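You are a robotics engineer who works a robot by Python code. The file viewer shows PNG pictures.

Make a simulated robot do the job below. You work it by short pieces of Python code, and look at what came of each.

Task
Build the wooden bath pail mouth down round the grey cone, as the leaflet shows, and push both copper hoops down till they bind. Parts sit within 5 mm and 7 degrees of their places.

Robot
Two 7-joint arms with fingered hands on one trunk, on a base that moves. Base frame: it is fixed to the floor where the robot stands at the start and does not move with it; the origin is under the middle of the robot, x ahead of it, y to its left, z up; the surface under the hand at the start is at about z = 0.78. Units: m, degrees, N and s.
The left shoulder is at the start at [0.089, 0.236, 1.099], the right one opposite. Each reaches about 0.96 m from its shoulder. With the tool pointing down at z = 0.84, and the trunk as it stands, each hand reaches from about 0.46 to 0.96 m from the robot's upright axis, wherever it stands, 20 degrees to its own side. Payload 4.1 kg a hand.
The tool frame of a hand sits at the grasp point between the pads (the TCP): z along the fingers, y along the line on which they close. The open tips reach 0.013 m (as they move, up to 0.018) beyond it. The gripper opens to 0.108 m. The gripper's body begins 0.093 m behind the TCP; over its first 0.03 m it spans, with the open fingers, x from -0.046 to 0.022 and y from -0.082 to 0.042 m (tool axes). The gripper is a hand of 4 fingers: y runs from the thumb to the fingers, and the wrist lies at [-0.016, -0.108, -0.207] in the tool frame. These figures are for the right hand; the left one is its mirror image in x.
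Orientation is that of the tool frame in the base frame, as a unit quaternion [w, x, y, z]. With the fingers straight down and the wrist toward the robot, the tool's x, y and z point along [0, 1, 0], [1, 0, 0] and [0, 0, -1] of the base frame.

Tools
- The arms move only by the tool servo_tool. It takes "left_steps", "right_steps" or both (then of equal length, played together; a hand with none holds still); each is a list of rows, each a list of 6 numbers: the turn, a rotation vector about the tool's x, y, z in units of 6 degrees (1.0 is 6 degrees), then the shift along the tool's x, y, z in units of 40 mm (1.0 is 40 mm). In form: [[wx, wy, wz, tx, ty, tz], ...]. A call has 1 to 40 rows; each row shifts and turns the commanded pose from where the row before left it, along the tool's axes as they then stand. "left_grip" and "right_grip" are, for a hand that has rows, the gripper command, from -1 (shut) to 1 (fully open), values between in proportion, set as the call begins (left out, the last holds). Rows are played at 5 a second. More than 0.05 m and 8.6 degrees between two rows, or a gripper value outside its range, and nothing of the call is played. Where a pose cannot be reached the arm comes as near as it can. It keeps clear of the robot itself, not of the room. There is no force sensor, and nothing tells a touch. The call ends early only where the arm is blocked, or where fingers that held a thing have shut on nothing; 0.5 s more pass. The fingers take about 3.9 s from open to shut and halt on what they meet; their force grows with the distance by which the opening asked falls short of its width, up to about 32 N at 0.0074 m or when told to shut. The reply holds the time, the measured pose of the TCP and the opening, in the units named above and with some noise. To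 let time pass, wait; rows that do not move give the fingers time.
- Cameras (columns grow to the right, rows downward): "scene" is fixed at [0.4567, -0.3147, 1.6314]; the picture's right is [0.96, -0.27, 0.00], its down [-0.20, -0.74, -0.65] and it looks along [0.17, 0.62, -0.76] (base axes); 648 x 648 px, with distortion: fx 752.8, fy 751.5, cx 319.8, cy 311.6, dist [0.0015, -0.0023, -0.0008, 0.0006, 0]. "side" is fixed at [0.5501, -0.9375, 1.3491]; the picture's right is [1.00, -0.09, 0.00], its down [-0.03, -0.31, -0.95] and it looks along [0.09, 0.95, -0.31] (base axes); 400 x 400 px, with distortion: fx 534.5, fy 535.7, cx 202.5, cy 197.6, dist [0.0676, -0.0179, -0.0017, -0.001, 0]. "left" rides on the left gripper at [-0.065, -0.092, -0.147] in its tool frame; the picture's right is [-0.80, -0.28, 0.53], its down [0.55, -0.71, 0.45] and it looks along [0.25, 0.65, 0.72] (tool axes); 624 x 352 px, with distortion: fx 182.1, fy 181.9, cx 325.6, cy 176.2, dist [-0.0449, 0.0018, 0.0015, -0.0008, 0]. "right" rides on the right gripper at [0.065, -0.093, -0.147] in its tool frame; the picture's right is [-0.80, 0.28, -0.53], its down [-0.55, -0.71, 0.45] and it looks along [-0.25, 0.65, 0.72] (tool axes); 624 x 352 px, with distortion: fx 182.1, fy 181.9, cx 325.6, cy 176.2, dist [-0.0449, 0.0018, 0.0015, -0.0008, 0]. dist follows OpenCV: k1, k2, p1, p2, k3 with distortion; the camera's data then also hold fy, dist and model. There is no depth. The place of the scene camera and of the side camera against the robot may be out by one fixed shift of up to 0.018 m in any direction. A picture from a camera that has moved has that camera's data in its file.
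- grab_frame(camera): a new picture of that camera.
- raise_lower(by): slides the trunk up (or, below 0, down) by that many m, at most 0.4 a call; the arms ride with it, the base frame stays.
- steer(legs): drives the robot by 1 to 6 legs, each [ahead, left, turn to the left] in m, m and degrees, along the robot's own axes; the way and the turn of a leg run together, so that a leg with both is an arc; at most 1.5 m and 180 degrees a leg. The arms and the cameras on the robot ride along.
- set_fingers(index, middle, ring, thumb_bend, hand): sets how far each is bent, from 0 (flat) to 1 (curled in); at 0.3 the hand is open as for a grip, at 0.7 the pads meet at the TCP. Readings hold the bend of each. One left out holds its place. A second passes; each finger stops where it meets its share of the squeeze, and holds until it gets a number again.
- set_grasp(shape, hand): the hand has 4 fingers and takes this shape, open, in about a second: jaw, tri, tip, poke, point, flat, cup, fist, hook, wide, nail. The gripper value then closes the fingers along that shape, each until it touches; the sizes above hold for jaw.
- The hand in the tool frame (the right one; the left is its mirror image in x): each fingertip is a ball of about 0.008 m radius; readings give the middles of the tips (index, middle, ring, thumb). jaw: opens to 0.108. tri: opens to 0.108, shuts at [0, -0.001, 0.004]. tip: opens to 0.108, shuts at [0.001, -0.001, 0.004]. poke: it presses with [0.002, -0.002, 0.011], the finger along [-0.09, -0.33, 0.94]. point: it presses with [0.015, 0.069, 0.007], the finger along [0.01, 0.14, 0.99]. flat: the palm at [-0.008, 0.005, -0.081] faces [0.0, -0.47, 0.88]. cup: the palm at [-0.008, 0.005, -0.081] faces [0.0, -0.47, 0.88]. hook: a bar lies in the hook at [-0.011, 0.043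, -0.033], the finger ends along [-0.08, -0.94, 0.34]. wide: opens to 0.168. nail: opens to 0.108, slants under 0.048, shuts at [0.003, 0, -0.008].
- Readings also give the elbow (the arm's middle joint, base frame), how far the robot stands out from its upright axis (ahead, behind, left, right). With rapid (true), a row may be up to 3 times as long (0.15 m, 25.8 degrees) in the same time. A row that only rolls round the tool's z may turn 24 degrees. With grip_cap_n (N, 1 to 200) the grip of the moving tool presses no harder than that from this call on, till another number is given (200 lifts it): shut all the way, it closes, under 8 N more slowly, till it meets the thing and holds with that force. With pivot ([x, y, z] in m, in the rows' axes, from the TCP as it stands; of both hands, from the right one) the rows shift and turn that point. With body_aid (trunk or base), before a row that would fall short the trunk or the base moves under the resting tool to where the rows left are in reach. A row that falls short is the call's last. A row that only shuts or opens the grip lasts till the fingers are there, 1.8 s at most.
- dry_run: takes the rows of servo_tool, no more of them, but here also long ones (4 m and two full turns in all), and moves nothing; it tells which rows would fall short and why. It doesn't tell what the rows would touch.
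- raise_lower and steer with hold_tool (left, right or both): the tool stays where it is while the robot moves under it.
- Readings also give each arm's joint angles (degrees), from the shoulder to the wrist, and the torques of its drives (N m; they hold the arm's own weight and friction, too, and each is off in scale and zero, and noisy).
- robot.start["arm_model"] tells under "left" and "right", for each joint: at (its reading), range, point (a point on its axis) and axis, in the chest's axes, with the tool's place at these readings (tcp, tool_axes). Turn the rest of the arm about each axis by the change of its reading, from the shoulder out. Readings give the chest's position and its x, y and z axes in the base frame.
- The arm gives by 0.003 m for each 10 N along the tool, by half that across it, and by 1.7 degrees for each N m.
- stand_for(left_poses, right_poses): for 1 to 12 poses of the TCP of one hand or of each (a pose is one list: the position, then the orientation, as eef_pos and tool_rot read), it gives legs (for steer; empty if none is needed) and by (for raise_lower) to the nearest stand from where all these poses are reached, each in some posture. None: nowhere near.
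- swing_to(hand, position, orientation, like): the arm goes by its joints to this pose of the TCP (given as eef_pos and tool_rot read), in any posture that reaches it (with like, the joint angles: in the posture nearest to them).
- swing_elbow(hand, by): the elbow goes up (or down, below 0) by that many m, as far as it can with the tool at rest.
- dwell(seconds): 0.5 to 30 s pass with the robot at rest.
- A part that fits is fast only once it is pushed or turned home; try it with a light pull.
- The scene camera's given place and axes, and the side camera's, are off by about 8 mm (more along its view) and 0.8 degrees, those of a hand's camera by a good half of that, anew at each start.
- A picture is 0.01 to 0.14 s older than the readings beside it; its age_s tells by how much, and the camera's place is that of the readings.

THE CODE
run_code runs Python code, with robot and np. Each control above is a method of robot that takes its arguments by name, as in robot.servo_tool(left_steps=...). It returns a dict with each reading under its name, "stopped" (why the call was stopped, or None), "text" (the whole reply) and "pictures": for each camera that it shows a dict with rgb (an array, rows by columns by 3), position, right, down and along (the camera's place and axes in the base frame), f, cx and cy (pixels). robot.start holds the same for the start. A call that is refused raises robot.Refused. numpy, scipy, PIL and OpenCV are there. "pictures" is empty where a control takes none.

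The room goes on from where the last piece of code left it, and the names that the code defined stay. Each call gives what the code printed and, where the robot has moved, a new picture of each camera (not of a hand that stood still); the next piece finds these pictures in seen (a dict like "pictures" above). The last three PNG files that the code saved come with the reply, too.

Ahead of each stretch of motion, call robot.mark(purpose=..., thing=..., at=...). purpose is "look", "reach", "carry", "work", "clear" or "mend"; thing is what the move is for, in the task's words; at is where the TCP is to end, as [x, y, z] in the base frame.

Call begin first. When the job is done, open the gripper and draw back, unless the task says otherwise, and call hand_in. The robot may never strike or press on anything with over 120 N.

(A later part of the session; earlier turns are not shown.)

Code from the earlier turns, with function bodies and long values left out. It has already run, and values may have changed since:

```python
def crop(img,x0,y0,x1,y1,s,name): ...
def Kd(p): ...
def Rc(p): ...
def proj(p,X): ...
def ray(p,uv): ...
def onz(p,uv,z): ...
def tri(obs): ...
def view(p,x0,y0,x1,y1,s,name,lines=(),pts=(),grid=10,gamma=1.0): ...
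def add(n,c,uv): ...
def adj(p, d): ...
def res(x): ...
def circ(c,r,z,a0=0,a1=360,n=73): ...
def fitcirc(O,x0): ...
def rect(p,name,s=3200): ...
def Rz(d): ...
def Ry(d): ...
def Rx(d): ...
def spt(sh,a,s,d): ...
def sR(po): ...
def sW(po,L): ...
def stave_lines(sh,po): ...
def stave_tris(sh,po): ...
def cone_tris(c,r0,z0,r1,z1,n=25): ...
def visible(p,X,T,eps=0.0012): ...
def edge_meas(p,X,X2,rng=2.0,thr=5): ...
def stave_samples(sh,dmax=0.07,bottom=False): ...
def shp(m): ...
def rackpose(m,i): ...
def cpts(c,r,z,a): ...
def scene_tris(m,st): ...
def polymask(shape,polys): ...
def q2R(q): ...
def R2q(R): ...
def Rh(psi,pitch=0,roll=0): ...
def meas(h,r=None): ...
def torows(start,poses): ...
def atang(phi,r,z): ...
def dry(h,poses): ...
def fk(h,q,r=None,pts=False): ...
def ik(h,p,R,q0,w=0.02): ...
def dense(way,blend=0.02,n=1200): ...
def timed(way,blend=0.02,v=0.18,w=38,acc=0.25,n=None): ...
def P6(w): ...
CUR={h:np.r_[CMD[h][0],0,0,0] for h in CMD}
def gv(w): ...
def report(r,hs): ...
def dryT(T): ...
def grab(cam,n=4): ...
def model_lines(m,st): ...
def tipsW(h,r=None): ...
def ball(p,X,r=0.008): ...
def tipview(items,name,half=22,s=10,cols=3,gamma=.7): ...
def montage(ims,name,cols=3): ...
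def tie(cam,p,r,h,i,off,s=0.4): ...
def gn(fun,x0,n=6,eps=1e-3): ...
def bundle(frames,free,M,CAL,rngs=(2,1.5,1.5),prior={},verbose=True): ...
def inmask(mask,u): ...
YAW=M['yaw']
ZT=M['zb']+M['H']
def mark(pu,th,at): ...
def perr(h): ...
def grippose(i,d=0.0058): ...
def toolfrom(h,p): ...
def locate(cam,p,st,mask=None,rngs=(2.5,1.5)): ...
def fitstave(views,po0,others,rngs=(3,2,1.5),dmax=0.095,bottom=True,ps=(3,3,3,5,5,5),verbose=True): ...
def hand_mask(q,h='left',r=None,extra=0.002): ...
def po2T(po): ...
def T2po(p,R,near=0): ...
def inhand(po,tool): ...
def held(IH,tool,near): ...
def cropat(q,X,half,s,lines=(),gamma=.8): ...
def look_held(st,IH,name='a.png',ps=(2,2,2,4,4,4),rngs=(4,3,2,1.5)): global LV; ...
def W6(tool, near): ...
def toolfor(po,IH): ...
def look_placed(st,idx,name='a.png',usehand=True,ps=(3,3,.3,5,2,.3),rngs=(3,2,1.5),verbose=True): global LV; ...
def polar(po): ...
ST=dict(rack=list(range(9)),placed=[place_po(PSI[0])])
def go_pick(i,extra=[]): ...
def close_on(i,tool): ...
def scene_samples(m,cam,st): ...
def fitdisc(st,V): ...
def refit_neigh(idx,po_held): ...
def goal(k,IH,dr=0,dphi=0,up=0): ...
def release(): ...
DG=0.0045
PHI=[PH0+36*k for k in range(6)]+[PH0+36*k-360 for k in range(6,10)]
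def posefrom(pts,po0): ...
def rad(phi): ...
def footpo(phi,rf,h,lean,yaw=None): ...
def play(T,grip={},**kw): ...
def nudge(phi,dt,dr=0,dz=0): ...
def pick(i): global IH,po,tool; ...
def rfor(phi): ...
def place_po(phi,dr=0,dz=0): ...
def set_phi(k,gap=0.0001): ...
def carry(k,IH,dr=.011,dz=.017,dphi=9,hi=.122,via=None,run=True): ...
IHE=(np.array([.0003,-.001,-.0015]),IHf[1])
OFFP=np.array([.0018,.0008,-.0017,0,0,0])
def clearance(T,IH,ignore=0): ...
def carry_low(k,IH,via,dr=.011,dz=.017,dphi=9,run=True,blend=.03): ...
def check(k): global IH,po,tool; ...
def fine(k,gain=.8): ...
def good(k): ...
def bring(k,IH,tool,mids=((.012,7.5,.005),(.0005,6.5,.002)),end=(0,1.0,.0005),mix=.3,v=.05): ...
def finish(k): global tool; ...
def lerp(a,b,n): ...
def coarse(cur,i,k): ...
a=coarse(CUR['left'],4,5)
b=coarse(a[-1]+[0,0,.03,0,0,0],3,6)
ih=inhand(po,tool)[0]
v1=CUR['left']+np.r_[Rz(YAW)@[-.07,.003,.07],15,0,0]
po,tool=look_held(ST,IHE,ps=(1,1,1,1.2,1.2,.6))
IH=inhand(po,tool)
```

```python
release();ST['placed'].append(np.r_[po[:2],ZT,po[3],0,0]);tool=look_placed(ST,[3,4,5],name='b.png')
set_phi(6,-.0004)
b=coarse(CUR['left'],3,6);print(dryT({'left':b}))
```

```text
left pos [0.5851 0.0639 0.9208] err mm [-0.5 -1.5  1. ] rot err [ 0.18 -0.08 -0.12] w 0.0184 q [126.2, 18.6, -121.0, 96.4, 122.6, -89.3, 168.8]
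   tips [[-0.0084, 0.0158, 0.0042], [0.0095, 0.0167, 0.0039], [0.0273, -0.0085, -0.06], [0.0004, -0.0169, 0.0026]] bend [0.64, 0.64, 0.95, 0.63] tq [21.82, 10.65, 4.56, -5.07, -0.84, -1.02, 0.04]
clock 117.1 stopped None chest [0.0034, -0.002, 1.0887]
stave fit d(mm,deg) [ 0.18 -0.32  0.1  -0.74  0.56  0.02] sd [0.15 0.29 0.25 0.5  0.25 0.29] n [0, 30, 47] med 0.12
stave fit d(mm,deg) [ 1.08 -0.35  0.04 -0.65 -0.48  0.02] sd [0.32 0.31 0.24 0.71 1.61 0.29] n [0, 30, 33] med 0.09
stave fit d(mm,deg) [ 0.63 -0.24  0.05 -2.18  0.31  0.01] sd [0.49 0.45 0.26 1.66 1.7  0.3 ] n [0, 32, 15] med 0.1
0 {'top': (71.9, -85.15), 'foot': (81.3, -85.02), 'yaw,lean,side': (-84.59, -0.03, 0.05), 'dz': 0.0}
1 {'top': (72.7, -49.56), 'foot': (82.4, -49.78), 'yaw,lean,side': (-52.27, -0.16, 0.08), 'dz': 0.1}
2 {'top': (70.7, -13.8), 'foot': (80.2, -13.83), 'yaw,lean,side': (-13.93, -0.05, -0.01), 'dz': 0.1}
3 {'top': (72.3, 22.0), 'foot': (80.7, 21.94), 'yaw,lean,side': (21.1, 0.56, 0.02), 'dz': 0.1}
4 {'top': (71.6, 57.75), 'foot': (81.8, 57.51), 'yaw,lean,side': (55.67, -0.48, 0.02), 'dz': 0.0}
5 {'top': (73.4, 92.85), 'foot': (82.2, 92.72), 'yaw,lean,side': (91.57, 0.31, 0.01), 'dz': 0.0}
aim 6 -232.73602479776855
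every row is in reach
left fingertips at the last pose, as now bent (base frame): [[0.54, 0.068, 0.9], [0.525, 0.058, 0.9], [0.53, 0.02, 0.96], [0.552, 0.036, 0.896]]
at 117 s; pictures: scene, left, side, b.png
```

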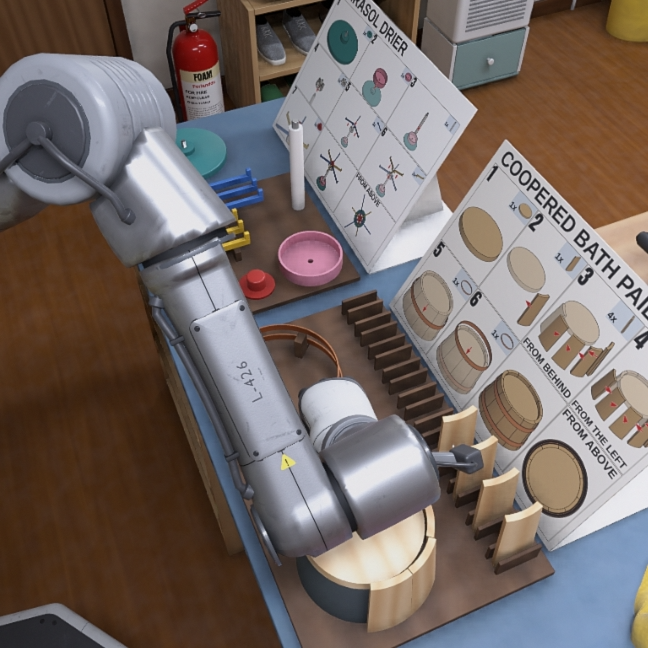

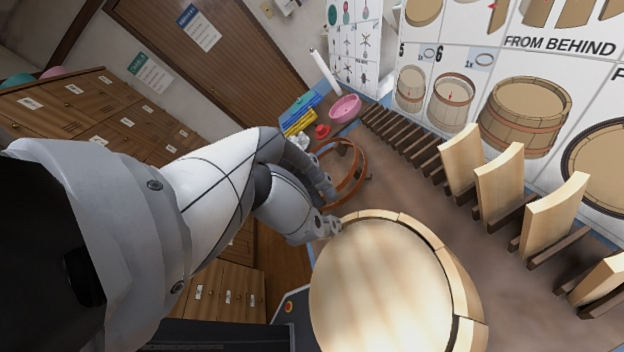

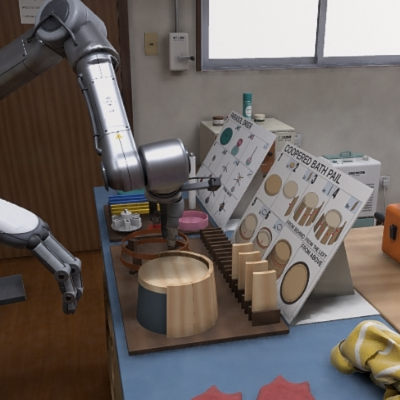

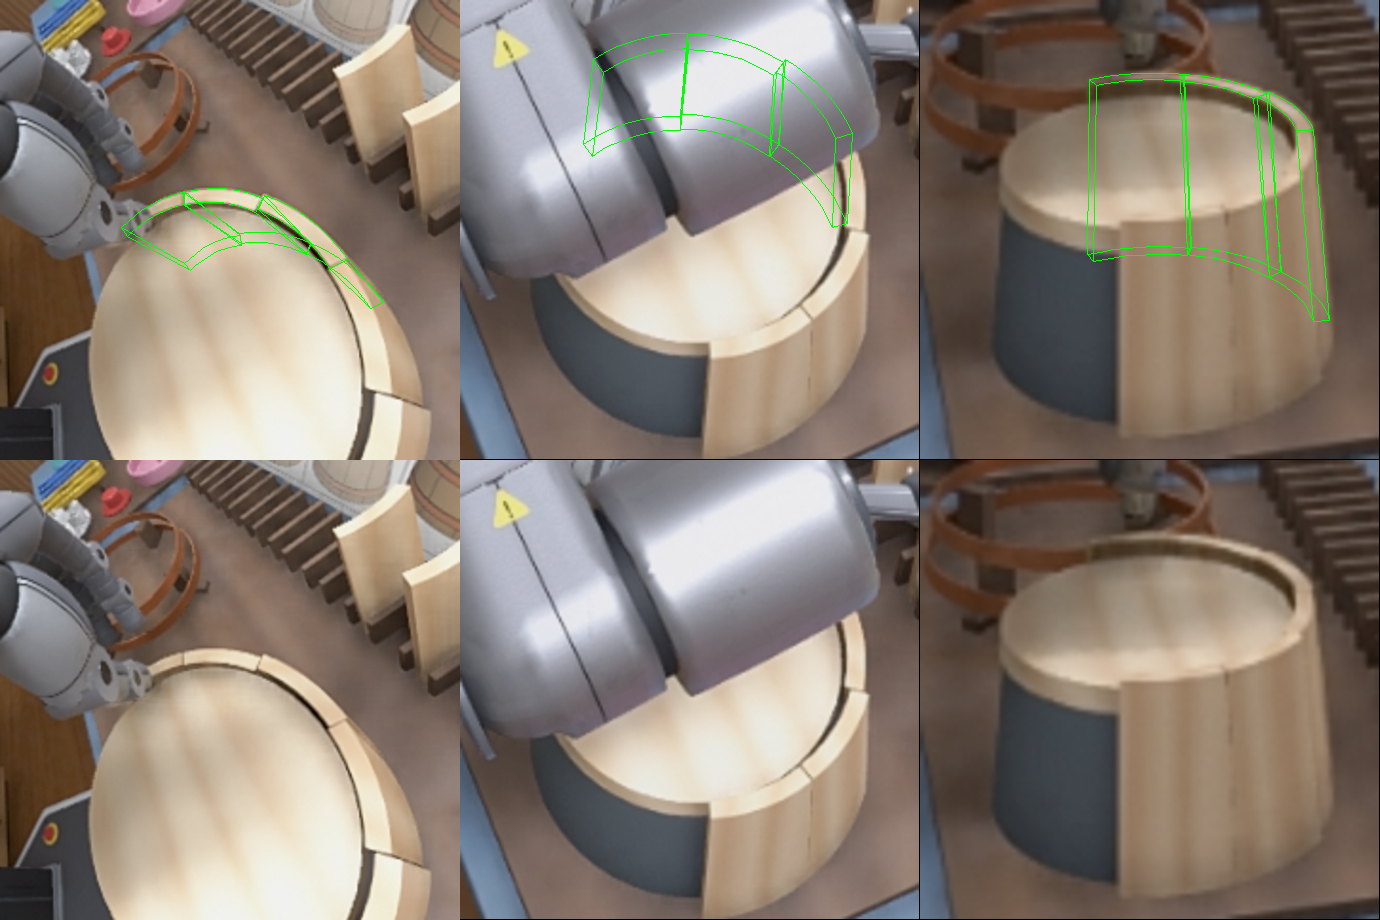

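```python
OFFG=np.array([.0012,0.0008,-.0015,0,0,0])
pick(3);set_phi(6,.0004)
v1=CUR['left']+np.r_[Rz(YAW)@[-.055,.025,.07],-15,0,0]
v2=toolfor(place_po(-262,.042,.05),IHE)+OFFP;v2[3]=-185
T=carry_low(6,IHE,[v1,v2],dr=.03,dz=.024,dphi=6,run=False)
print(dryT({'left':np.r_[T,[goal(6,IHE,0,6,.002)+OFFP,goal(6,IHE,0,-1)+OFFP,goal(6,IHE,0,-1,.025)+OFFP]]}))
```

```text
28 every row is in reach
left pos [0.7371 0.0842 0.8903] err mm [-0.5 -0.8  1.9] rot err [0.15 0.07 0.19] w 0.0216 q [100.6, 43.5, -128.2, 67.2, 10.4, 45.7, 81.7]
   tips [[-0.0087, 0.0179, 0.0042], [0.0092, 0.0186, 0.0039], [0.0273, -0.0085, -0.06], [0.0012, -0.0194, 0.0028]] bend [0.62, 0.62, 0.95, 0.62] tq [27.32, 7.29, 7.39, -5.19, 0.97, 0.07, 0.08]
clock 123.1 stopped None chest [0.0039, -0.0016, 1.088]
stave fit d(mm,deg) [ 0.27 -0.04 -0.21 -0.26 -0.44 -0.04] sd [0.14 0.3  0.2  0.37 0.28 0.28] n [31, 41, 62] med 0.17
stave fit d(mm,deg) [-0.01  0.   -0.14 -0.12  0.02 -0.03] sd [0.16 0.17 0.15 0.57 0.27 0.22] n [30, 30, 57] med 0.13
stave fit d(mm,deg) [-0.4  -0.38  0.05 -0.09  1.02  0.16] sd [0.19 0.13 0.14 0.51 0.17 0.24] n [36, 31, 55] med 0.16
0 {'top': (71.9, -85.15), 'foot': (81.3, -85.02), 'yaw,lean,side': (-84.59, -0.03, 0.05), 'dz': 0.0}
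1 {'top': (72.7, -49.56), 'foot': (82.4, -49.78), 'yaw,lean,side': (-52.27, -0.16, 0.08), 'dz': 0.1}
2 {'top': (70.7, -13.8), 'foot': (80.2, -13.83), 'yaw,lean,side': (-13.93, -0.05, -0.01), 'dz': 0.1}
3 {'top': (72.5, 21.89), 'foot': (82.7, 21.71), 'yaw,lean,side': (20.84, -0.44, -0.04), 'dz': -0.2}
4 {'top': (71.6, 57.76), 'foot': (81.0, 57.46), 'yaw,lean,side': (55.55, 0.02, -0.03), 'dz': -0.1}
5 {'top': (73.0, 93.17), 'foot': (80.6, 93.22), 'yaw,lean,side': (91.48, 1.02, 0.16), 'dz': 0.0}
disc offset mm [-1.71  1.84] [0.09 0.1 ]
grip corr mm [-0.4  0.1 -0.2]
left pos [0.7363 0.083  0.8901] err mm [-1.  -2.1  1.8] rot err [0.15 0.06 0.07] w 0.0045 q [100.7, 43.6, -128.2, 67.4, 10.5, 45.6, 81.6]
   tips [[-0.009, 0.0094, 0.004], [0.01, 0.0091, 0.004], [0.0271, -0.0056, -0.0697], [-0.0015, -0.0099, 0.0031]] bend [0.69, 0.69, 1.0, 0.68] tq [27.0, 7.62, 7.02, -5.4, 0.96, 0.11, 0.11]
clock 125.4 stopped None chest [0.0037, -0.0017, 1.088]
stave fit d(mm,deg) [ 1.68 -1.67 -0.01  1.86  0.05 -0.11] sd [0.25 0.42 0.46 0.85 0.41 0.31] n [34, 33, 19] med 0.2
E [ 2.7  2.8 -0.6  0.7 -0.7  0. ] tool-reading mm [-0.1  0.9  0.2] stave [  0.7378   0.0834   0.8912 -80.4056  -0.1911  -0.3324]
in hand [ 0.0015  0.0008 -0.0008] tcp-top -0.0009788885056536412
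aim 6 -231.57082229395576
24 every row is in reach
[0.036 0.034 0.033 0.034 0.042 0.043 0.041 0.038 0.033 0.027 0.021 0.015 0.01  0.008 0.008 0.008 0.009 0.009 0.009 0.017 0.022 0.026 0.028 0.028]
every row is in reach
left fingertips at the last pose, as now bent (base frame): [[0.546, 0.063, 0.922], [0.53, 0.052, 0.922], [0.532, 0.021, 0.994], [0.551, 0.043, 0.921]]
at 125 s; pictures: scene, left, side, b.png, c.png, a.png
```

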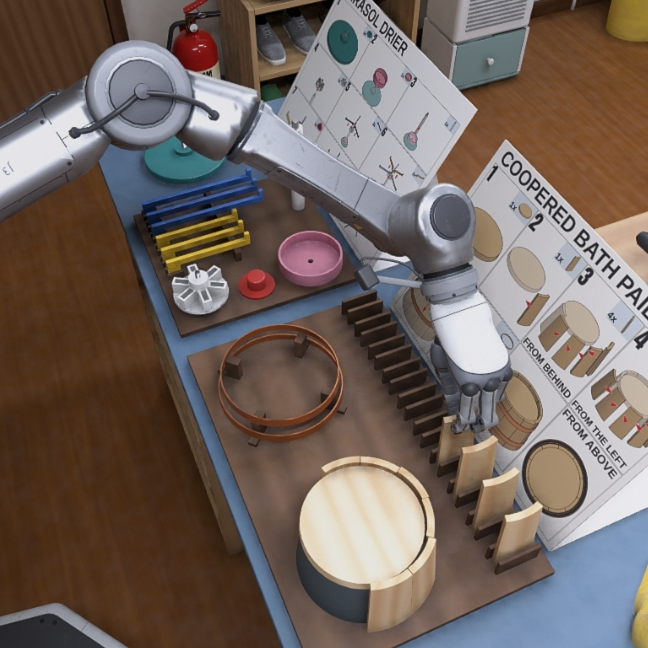

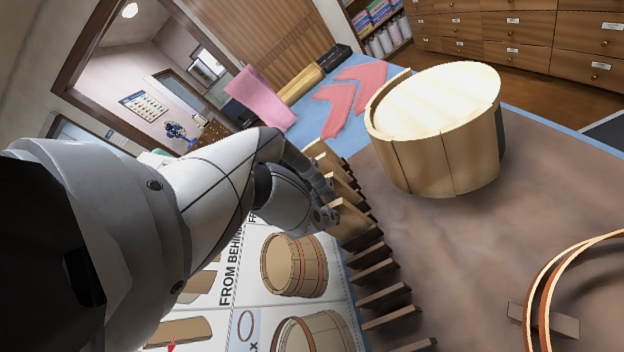

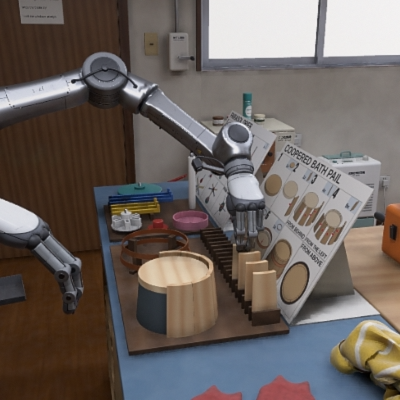

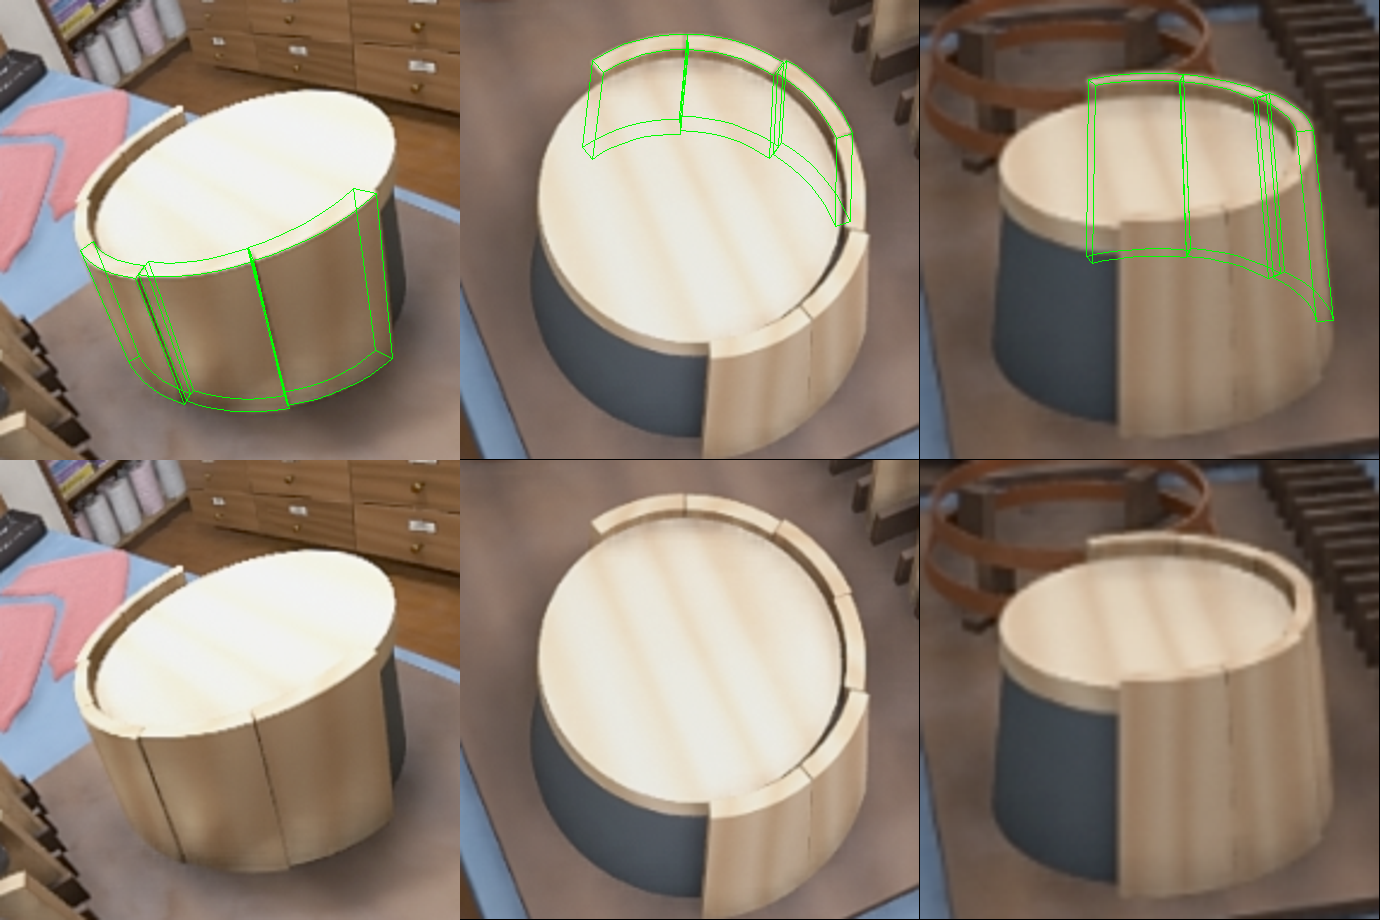

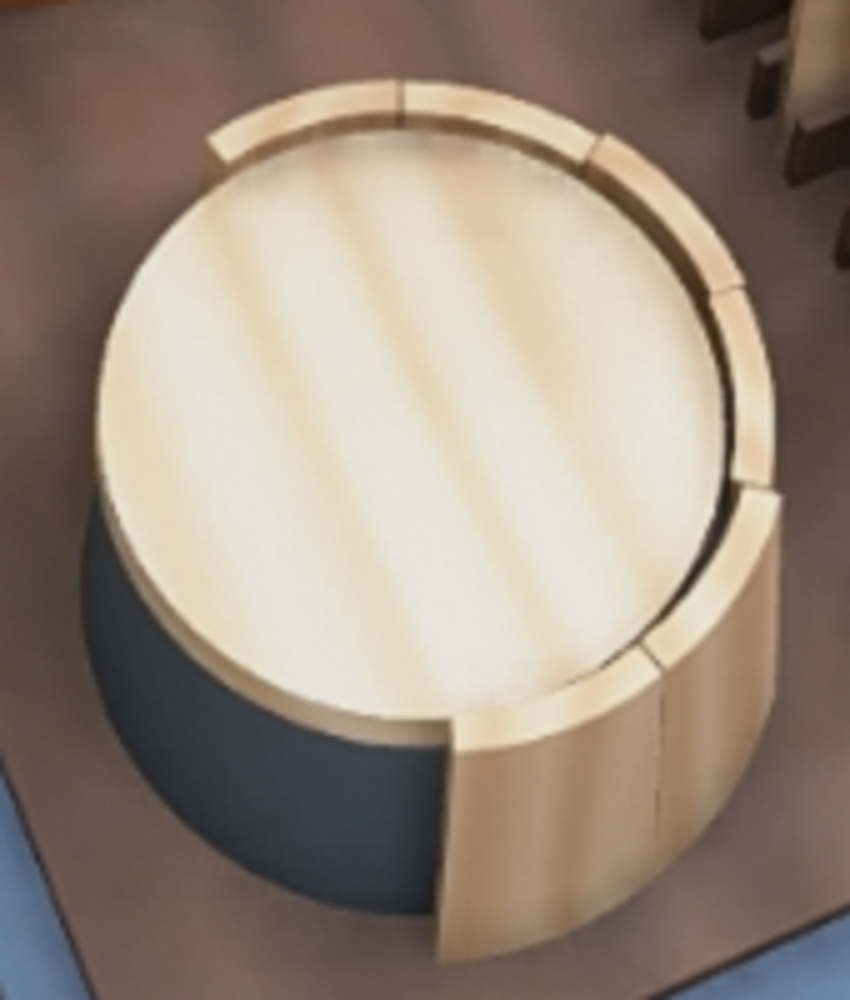

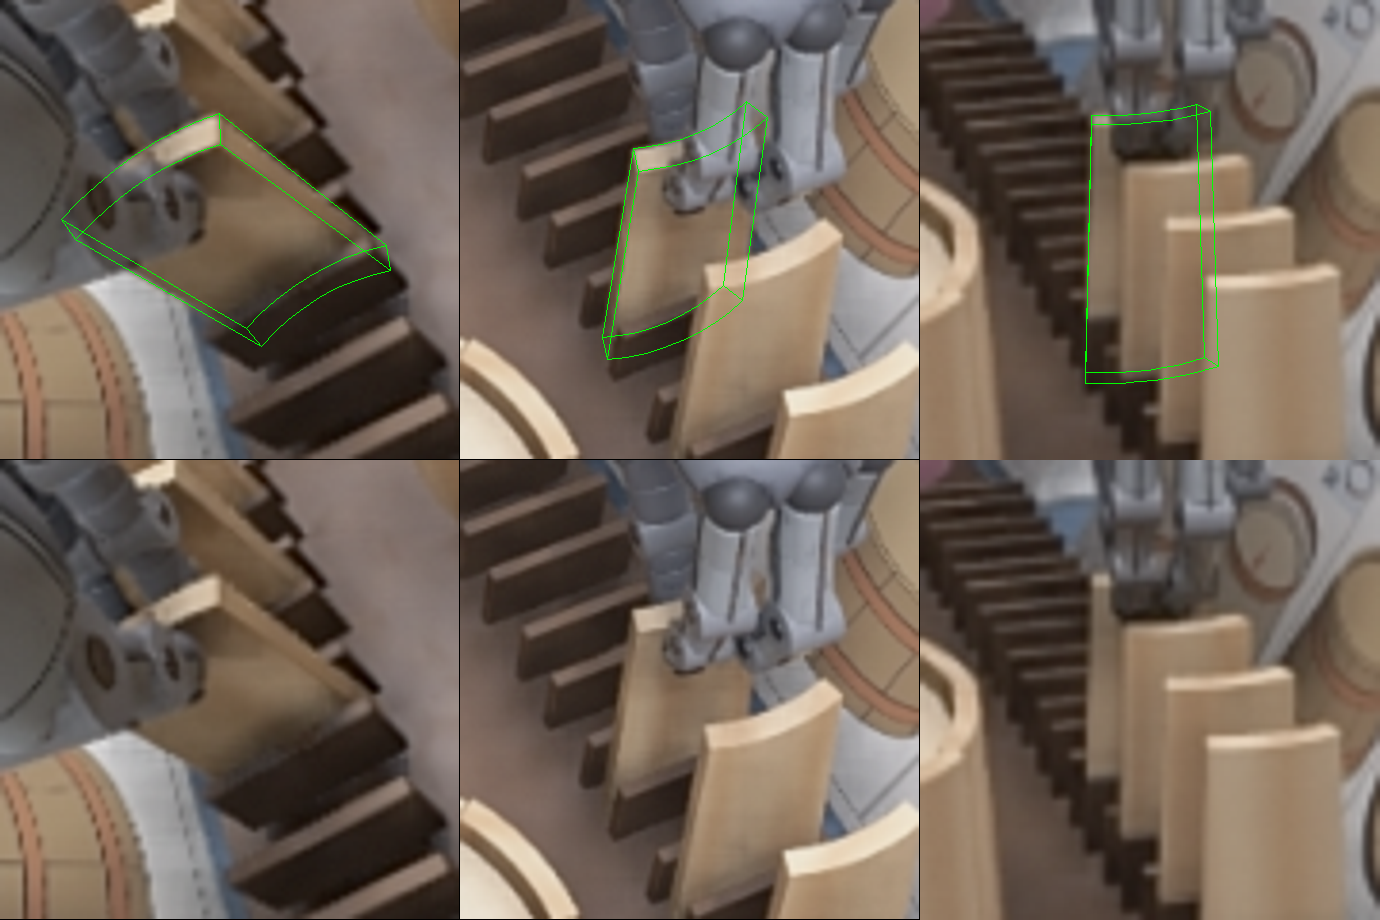

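```python
T=carry(6,IHE,dr=.028,dz=.024,dphi=6,hi=.125,run=False);cl=clearance(T,IHE);print(cl);assert cl.min()>.015
t=dryT({'left':np.r_[T,[goal(6,IHE,0,6,.002)+OFFP,goal(6,IHE,0,-1)+OFFP,goal(6,IHE,0,-1,.025)+OFFP]]});print(t);assert t.startswith('every')
r=carry(6,IHE,dr=.028,dz=.024,dphi=6,hi=.125)
po,tool=look_held(ST,(np.array([.001,-.0003,-.001]),IHE[1]),ps=(1,1,1,1.2,1.2,.6));IH=inhand(po,tool);print(IH[0],polar(po),PHI[6]+6)
```

```text
28 every row is in reach
[0.036 0.034 0.032 0.027 0.025 0.028 0.035 0.034 0.031 0.028 0.026 0.024 0.024 0.023 0.023 0.023 0.023 0.023 0.023 0.025 0.031 0.037 0.042 0.04  0.034 0.03
 0.027 0.026]
every row is in reach
left fingertips at the last pose, as now bent (base frame): [[0.545, 0.062, 0.923], [0.53, 0.051, 0.923], [0.531, 0.021, 0.994], [0.55, 0.042, 0.921]]
28 every row is in reach
left pos [0.5168 0.0631 0.9153] err mm [-1.6 -1.6  3.3] rot err [ 0.15  0.14 -0.1 ] w 0.0033 q [112.6, 25.3, -118.4, 75.6, -45.8, 104.1, 5.7]
   tips [[-0.009, 0.0094, 0.004], [0.0101, 0.0084, 0.0036], [0.0269, -0.0044, -0.0712], [-0.0015, -0.0099, 0.0031]] bend [0.69, 0.7, 1.0, 0.69] tq [24.95, 8.87, 6.32, -3.91, 0.78, 0.93, 0.09]
clock 131.5 stopped None chest [0.0031, -0.002, 1.0879]
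stave fit d(mm,deg) [ 0.3  -0.4   0.83  1.96 -0.34 -0.22] sd [0.3  0.27 0.53 0.68 0.24 0.25] n [47, 38, 35] med 0.22
E [ 1.7  0.6 -1.8  0.2 -0.2  0. ] tool-reading mm [-1.3 -0.9 -1.4] stave [   0.5154    0.0608    0.9156 -223.7572   -0.5765   -0.4156]
[ 0.0011 -0.0007 -0.0019] {'top': (101.8, -224.07), 'foot': (112.2, -224.41), 'yaw,lean,side': (-223.76, -0.58, -0.42), 'dz': 24.5} -225.57082229395576
at 131 s; pictures: scene, left, side, a.png
```

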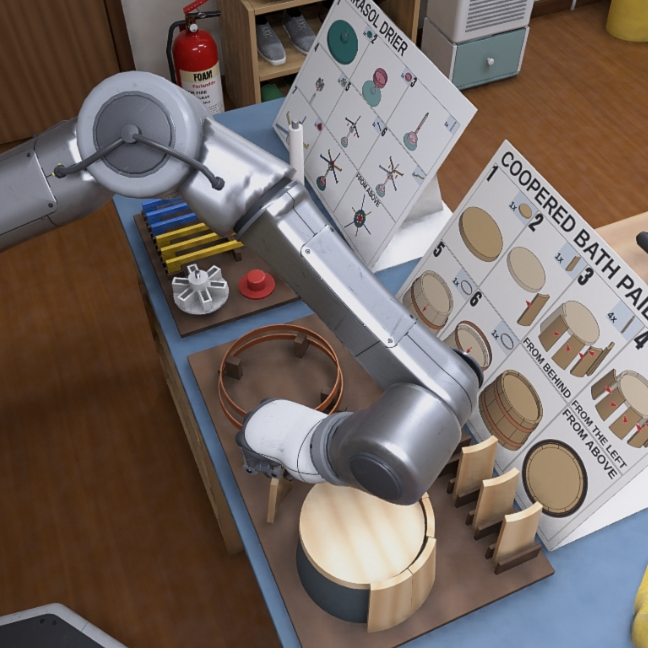

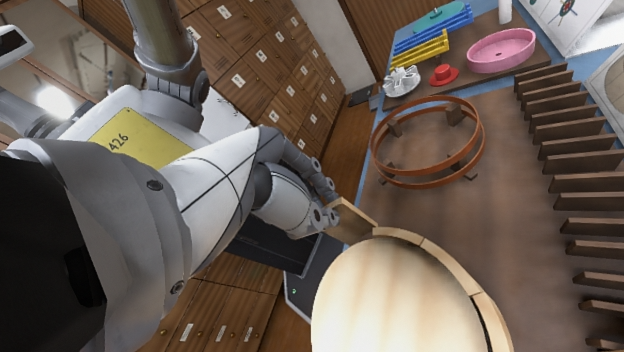

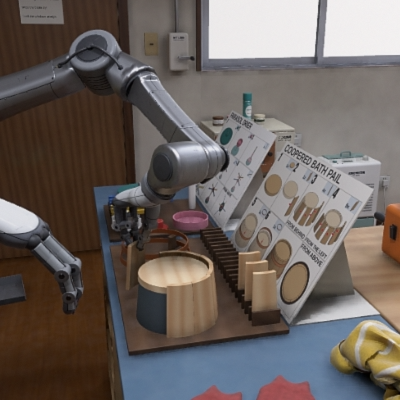

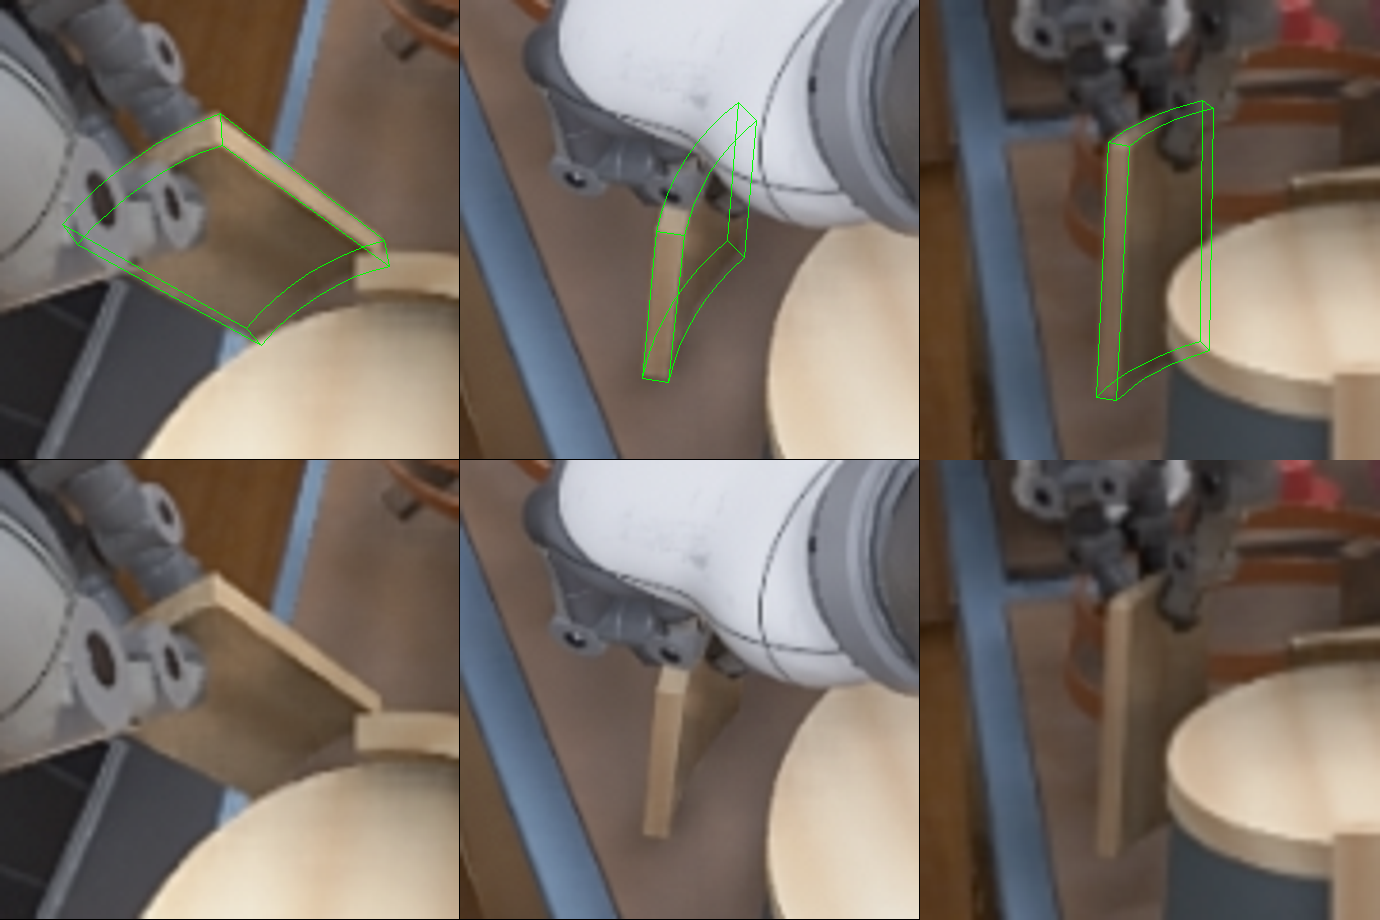

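```python
r=bring(6,IH,tool,mids=((.012,6.5,.005),(.001,5.5,.002)),end=(0,.4,.0005));check(6)
```

```text
left pos [0.5444 0.0492 0.9009] err mm [-0.7 -1.6  2.5] rot err [0.23 0.1  0.14] w 0.004 q [111.4, 21.1, -118.3, 69.0, -50.4, 105.5, -2.7]
   tips [[-0.009, 0.0094, 0.004], [0.0092, 0.0078, 0.0039], [0.0269, -0.0044, -0.0712], [-0.0015, -0.0099, 0.0031]] bend [0.7, 0.7, 1.0, 0.68] tq [25.23, 10.11, 5.94, -4.18, 0.64, 0.76, 0.11]
clock 133.6 stopped None chest [0.003, -0.0021, 1.0879]
stave fit d(mm,deg) [-0.5  -0.38  0.21  0.23  0.59 -0.17] sd [0.29 0.33 0.52 0.59 0.37 0.37] n [12, 28, 8] med 0.26
E [ 0.9 -1.5 -0.9 -0.1 -0.4  0.5] tool-reading mm [-1.2  0.1 -0.2] stave [   0.5424    0.0476    0.9027 -230.6834    0.4833   -0.1311]
[ 0.0017 -0.0007 -0.0021] {'top': (73.8, -231.35), 'foot': (82.4, -231.44), 'yaw,lean,side': (-230.68, 0.48, -0.13), 'dz': 11.6} aim -231.57 74.0 tcp over ZREL 0.0008
at 134 s; pictures: scene, left, side, a.png
```

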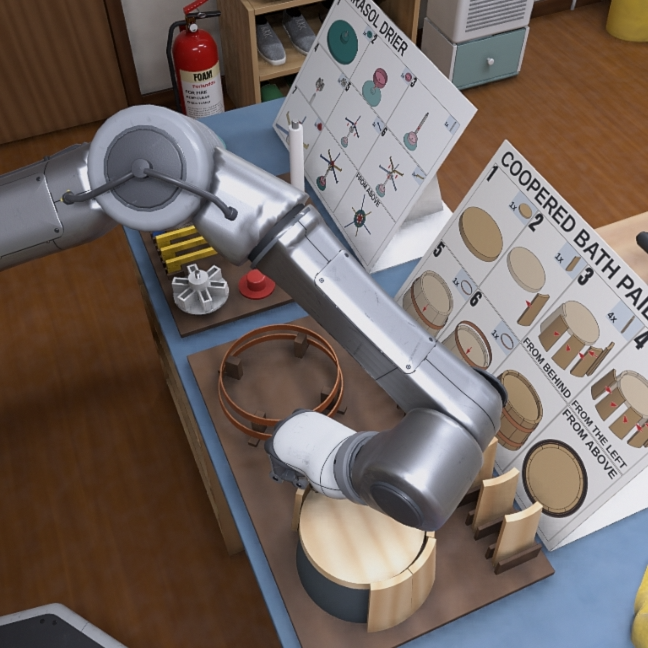

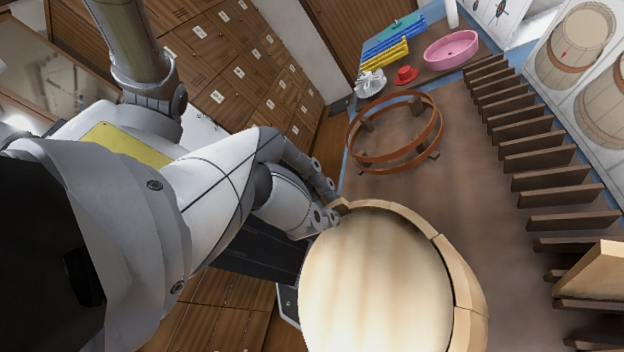

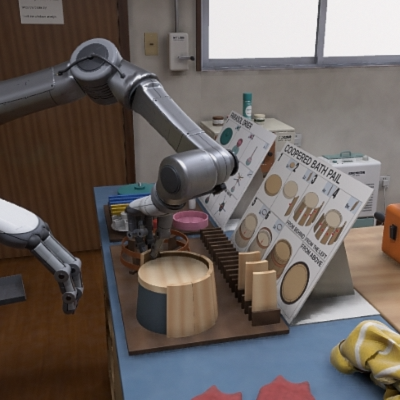

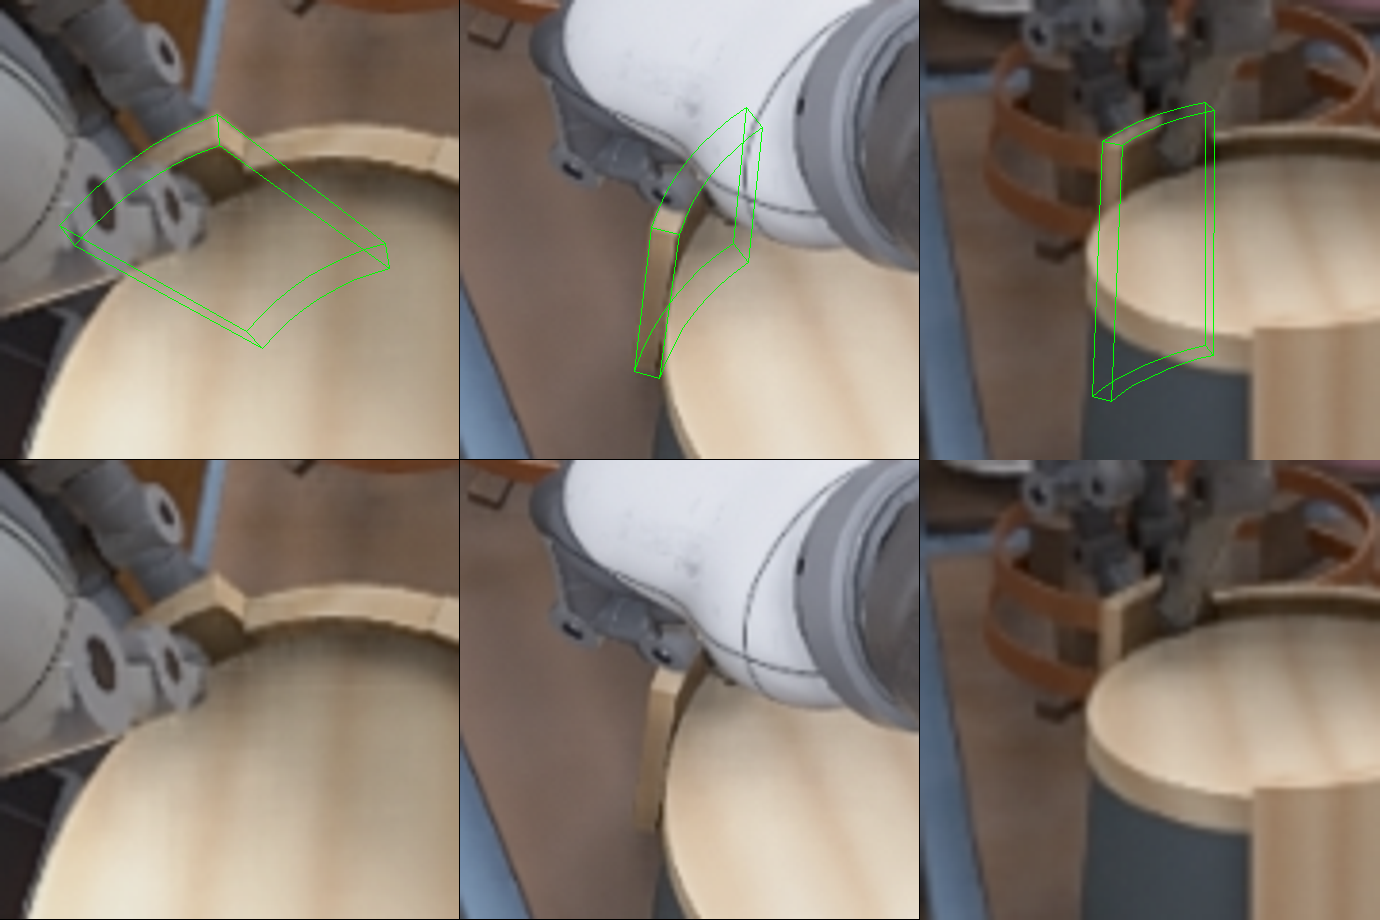

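```python
def drop_and_pick(k,i):
    global tool
    want=np.r_[po[:2],ZT,po[3],0,0]
    release();ST['placed'].append(want.copy());tool=look_placed(ST,[k-1,k],name='b.png')
    if i is not None and abs(ST['placed'][k][4])<2.5 and np.linalg.norm(ST['placed'][k][:3]-want[:3])<.003: pick(i)
drop_and_pick(6,2)
set_phi(7,.0004)
T=carry(7,IHE,dr=.022,dz=.022,dphi=7,hi=.125,run=False);print(clearance(T,IHE))
```

```text
left pos [0.5434 0.0492 0.9228] err mm [-1.7 -1.6  2.4] rot err [0.13 0.07 0.15] w 0.0186 q [113.0, 22.1, -117.5, 69.3, -49.9, 107.2, -2.9]
   tips [[-0.0099, 0.0161, 0.0038], [0.0092, 0.0158, 0.0033], [0.0268, -0.0079, -0.0606], [0.0003, -0.0171, 0.0034]] bend [0.64, 0.63, 0.95, 0.63] tq [24.23, 9.33, 5.91, -4.68, 0.7, 0.9, 0.07]
clock 136.2 stopped None chest [0.0029, -0.002, 1.0879]
stave fit d(mm,deg) [ 0.51 -1.51  0.25 -0.43  0.02  0.  ] sd [0.35 0.2  0.24 0.75 1.71 0.29] n [0, 29, 31] med 0.15
stave fit d(mm,deg) [ 0.37 -0.81  0.16 -2.08 -0.01 -0.  ] sd [0.37 0.34 0.24 0.84 0.44 0.29] n [39, 33, 15] med 0.21
0 {'top': (71.9, -85.15), 'foot': (81.3, -85.02), 'yaw,lean,side': (-84.59, -0.03, 0.05), 'dz': 0.0}
1 {'top': (72.7, -49.56), 'foot': (82.4, -49.78), 'yaw,lean,side': (-52.27, -0.16, 0.08), 'dz': 0.1}
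2 {'top': (70.7, -13.8), 'foot': (80.2, -13.83), 'yaw,lean,side': (-13.93, -0.05, -0.01), 'dz': 0.1}
3 {'top': (72.5, 21.89), 'foot': (82.7, 21.71), 'yaw,lean,side': (20.84, -0.44, -0.04), 'dz': -0.2}
4 {'top': (71.6, 57.76), 'foot': (81.0, 57.46), 'yaw,lean,side': (55.55, 0.02, -0.03), 'dz': -0.1}
5 {'top': (71.5, 92.83), 'foot': (80.8, 92.63), 'yaw,lean,side': (91.06, 0.02, 0.0), 'dz': 0.2}
6 {'top': (72.9, -231.18), 'foot': (82.4, -231.37), 'yaw,lean,side': (-232.76, -0.01, -0.0), 'dz': 0.2}
25 every row is in reach
left pos [0.7428 0.0393 0.8909] err mm [-1.  -1.1  2.5] rot err [-0.08  0.04  0.07] w 0.0219 q [95.7, 40.3, -116.2, 61.2, -3.3, 46.1, 92.6]
   tips [[-0.0094, 0.0177, 0.0041], [0.0084, 0.0181, 0.0037], [0.0268, -0.0079, -0.0606], [0.0004, -0.0191, 0.0035]] bend [0.62, 0.62, 0.95, 0.62] tq [27.38, 7.94, 8.23, -4.4, 1.06, -0.13, 0.05]
clock 141.5 stopped None chest [0.0027, -0.0017, 1.0876]
stave fit d(mm,deg) [ 0.28  0.18 -0.13 -0.41 -0.11  0.04] sd [0.15 0.15 0.15 0.52 0.17 0.2 ] n [28, 30, 56] med 0.12
stave fit d(mm,deg) [-0.24  1.08  0.09  0.17  0.08  0.08] sd [0.22 0.11 0.13 0.47 0.12 0.25] n [31, 30, 45] med 0.11
stave fit d(mm,deg) [-0.18  0.17  0.13  1.85 -0.35  0.03] sd [0.19 0.17 0.17 0.31 0.21 0.26] n [52, 33, 50] med 0.16
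0 {'top': (71.9, -85.15), 'foot': (81.3, -85.02), 'yaw,lean,side': (-84.59, -0.03, 0.05), 'dz': 0.0}
1 {'top': (72.7, -49.56), 'foot': (82.4, -49.78), 'yaw,lean,side': (-52.27, -0.16, 0.08), 'dz': 0.1}
2 {'top': (70.7, -13.8), 'foot': (80.2, -13.83), 'yaw,lean,side': (-13.93, -0.05, -0.01), 'dz': 0.1}
3 {'top': (72.5, 21.89), 'foot': (82.7, 21.71), 'yaw,lean,side': (20.84, -0.44, -0.04), 'dz': -0.2}
4 {'top': (71.9, 57.65), 'foot': (81.5, 57.4), 'yaw,lean,side': (55.13, -0.11, 0.04), 'dz': -0.1}
5 {'top': (72.5, 92.98), 'foot': (81.8, 92.87), 'yaw,lean,side': (91.23, 0.08, 0.08), 'dz': 0.1}
6 {'top': (73.2, -231.16), 'foot': (83.2, -231.09), 'yaw,lean,side': (-230.92, -0.35, 0.03), 'dz': 0.1}
disc offset mm [-1.68  1.81] [0.09 0.1 ]
grip corr mm [ 0.   0.8 -1. ]
left pos [0.7421 0.0393 0.8906] err mm [-1.7 -1.7  2.9] rot err [ 0.04 -0.07 -0.03] w 0.0034 q [95.5, 40.4, -116.1, 61.3, -3.4, 46.0, 92.4]
   tips [[-0.009, 0.0068, 0.0036], [0.0095, 0.0072, 0.0036], [0.0276, -0.0056, -0.0702], [-0.0004, -0.0121, 0.0034]] bend [0.7, 0.7, 1.0, 0.67] tq [27.7, 8.16, 7.89, -4.58, 1.08, -0.03, 0.1]
clock 143.8 stopped None chest [0.0028, -0.0017, 1.0876]
stave fit d(mm,deg) [ 1.39  0.17  0.25  1.15 -1.17 -0.03] sd [0.24 0.35 0.37 0.7  0.33 0.29] n [37, 33, 16] med 0.12
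E [ 1.8  1.3 -0.3  0.3 -0.4 -0.1] tool-reading mm [-0.1  0.1 -0.7] stave [  0.7433   0.0408   0.891  -81.2228  -1.518   -0.2022]
in hand [ 0.0015 -0.001  -0.0013] tcp-top -0.00047888850565369623
aim 7 -196.04146963013596
24 every row is in reach
[0.036 0.035 0.033 0.028 0.026 0.023 0.023 0.023 0.024 0.024 0.024 0.032 0.031 0.026 0.023 0.023 0.023 0.024 0.029 0.031 0.028 0.024 0.022 0.021]
at 144 s; pictures: scene, left, side, b.png, c.png, a.png
```

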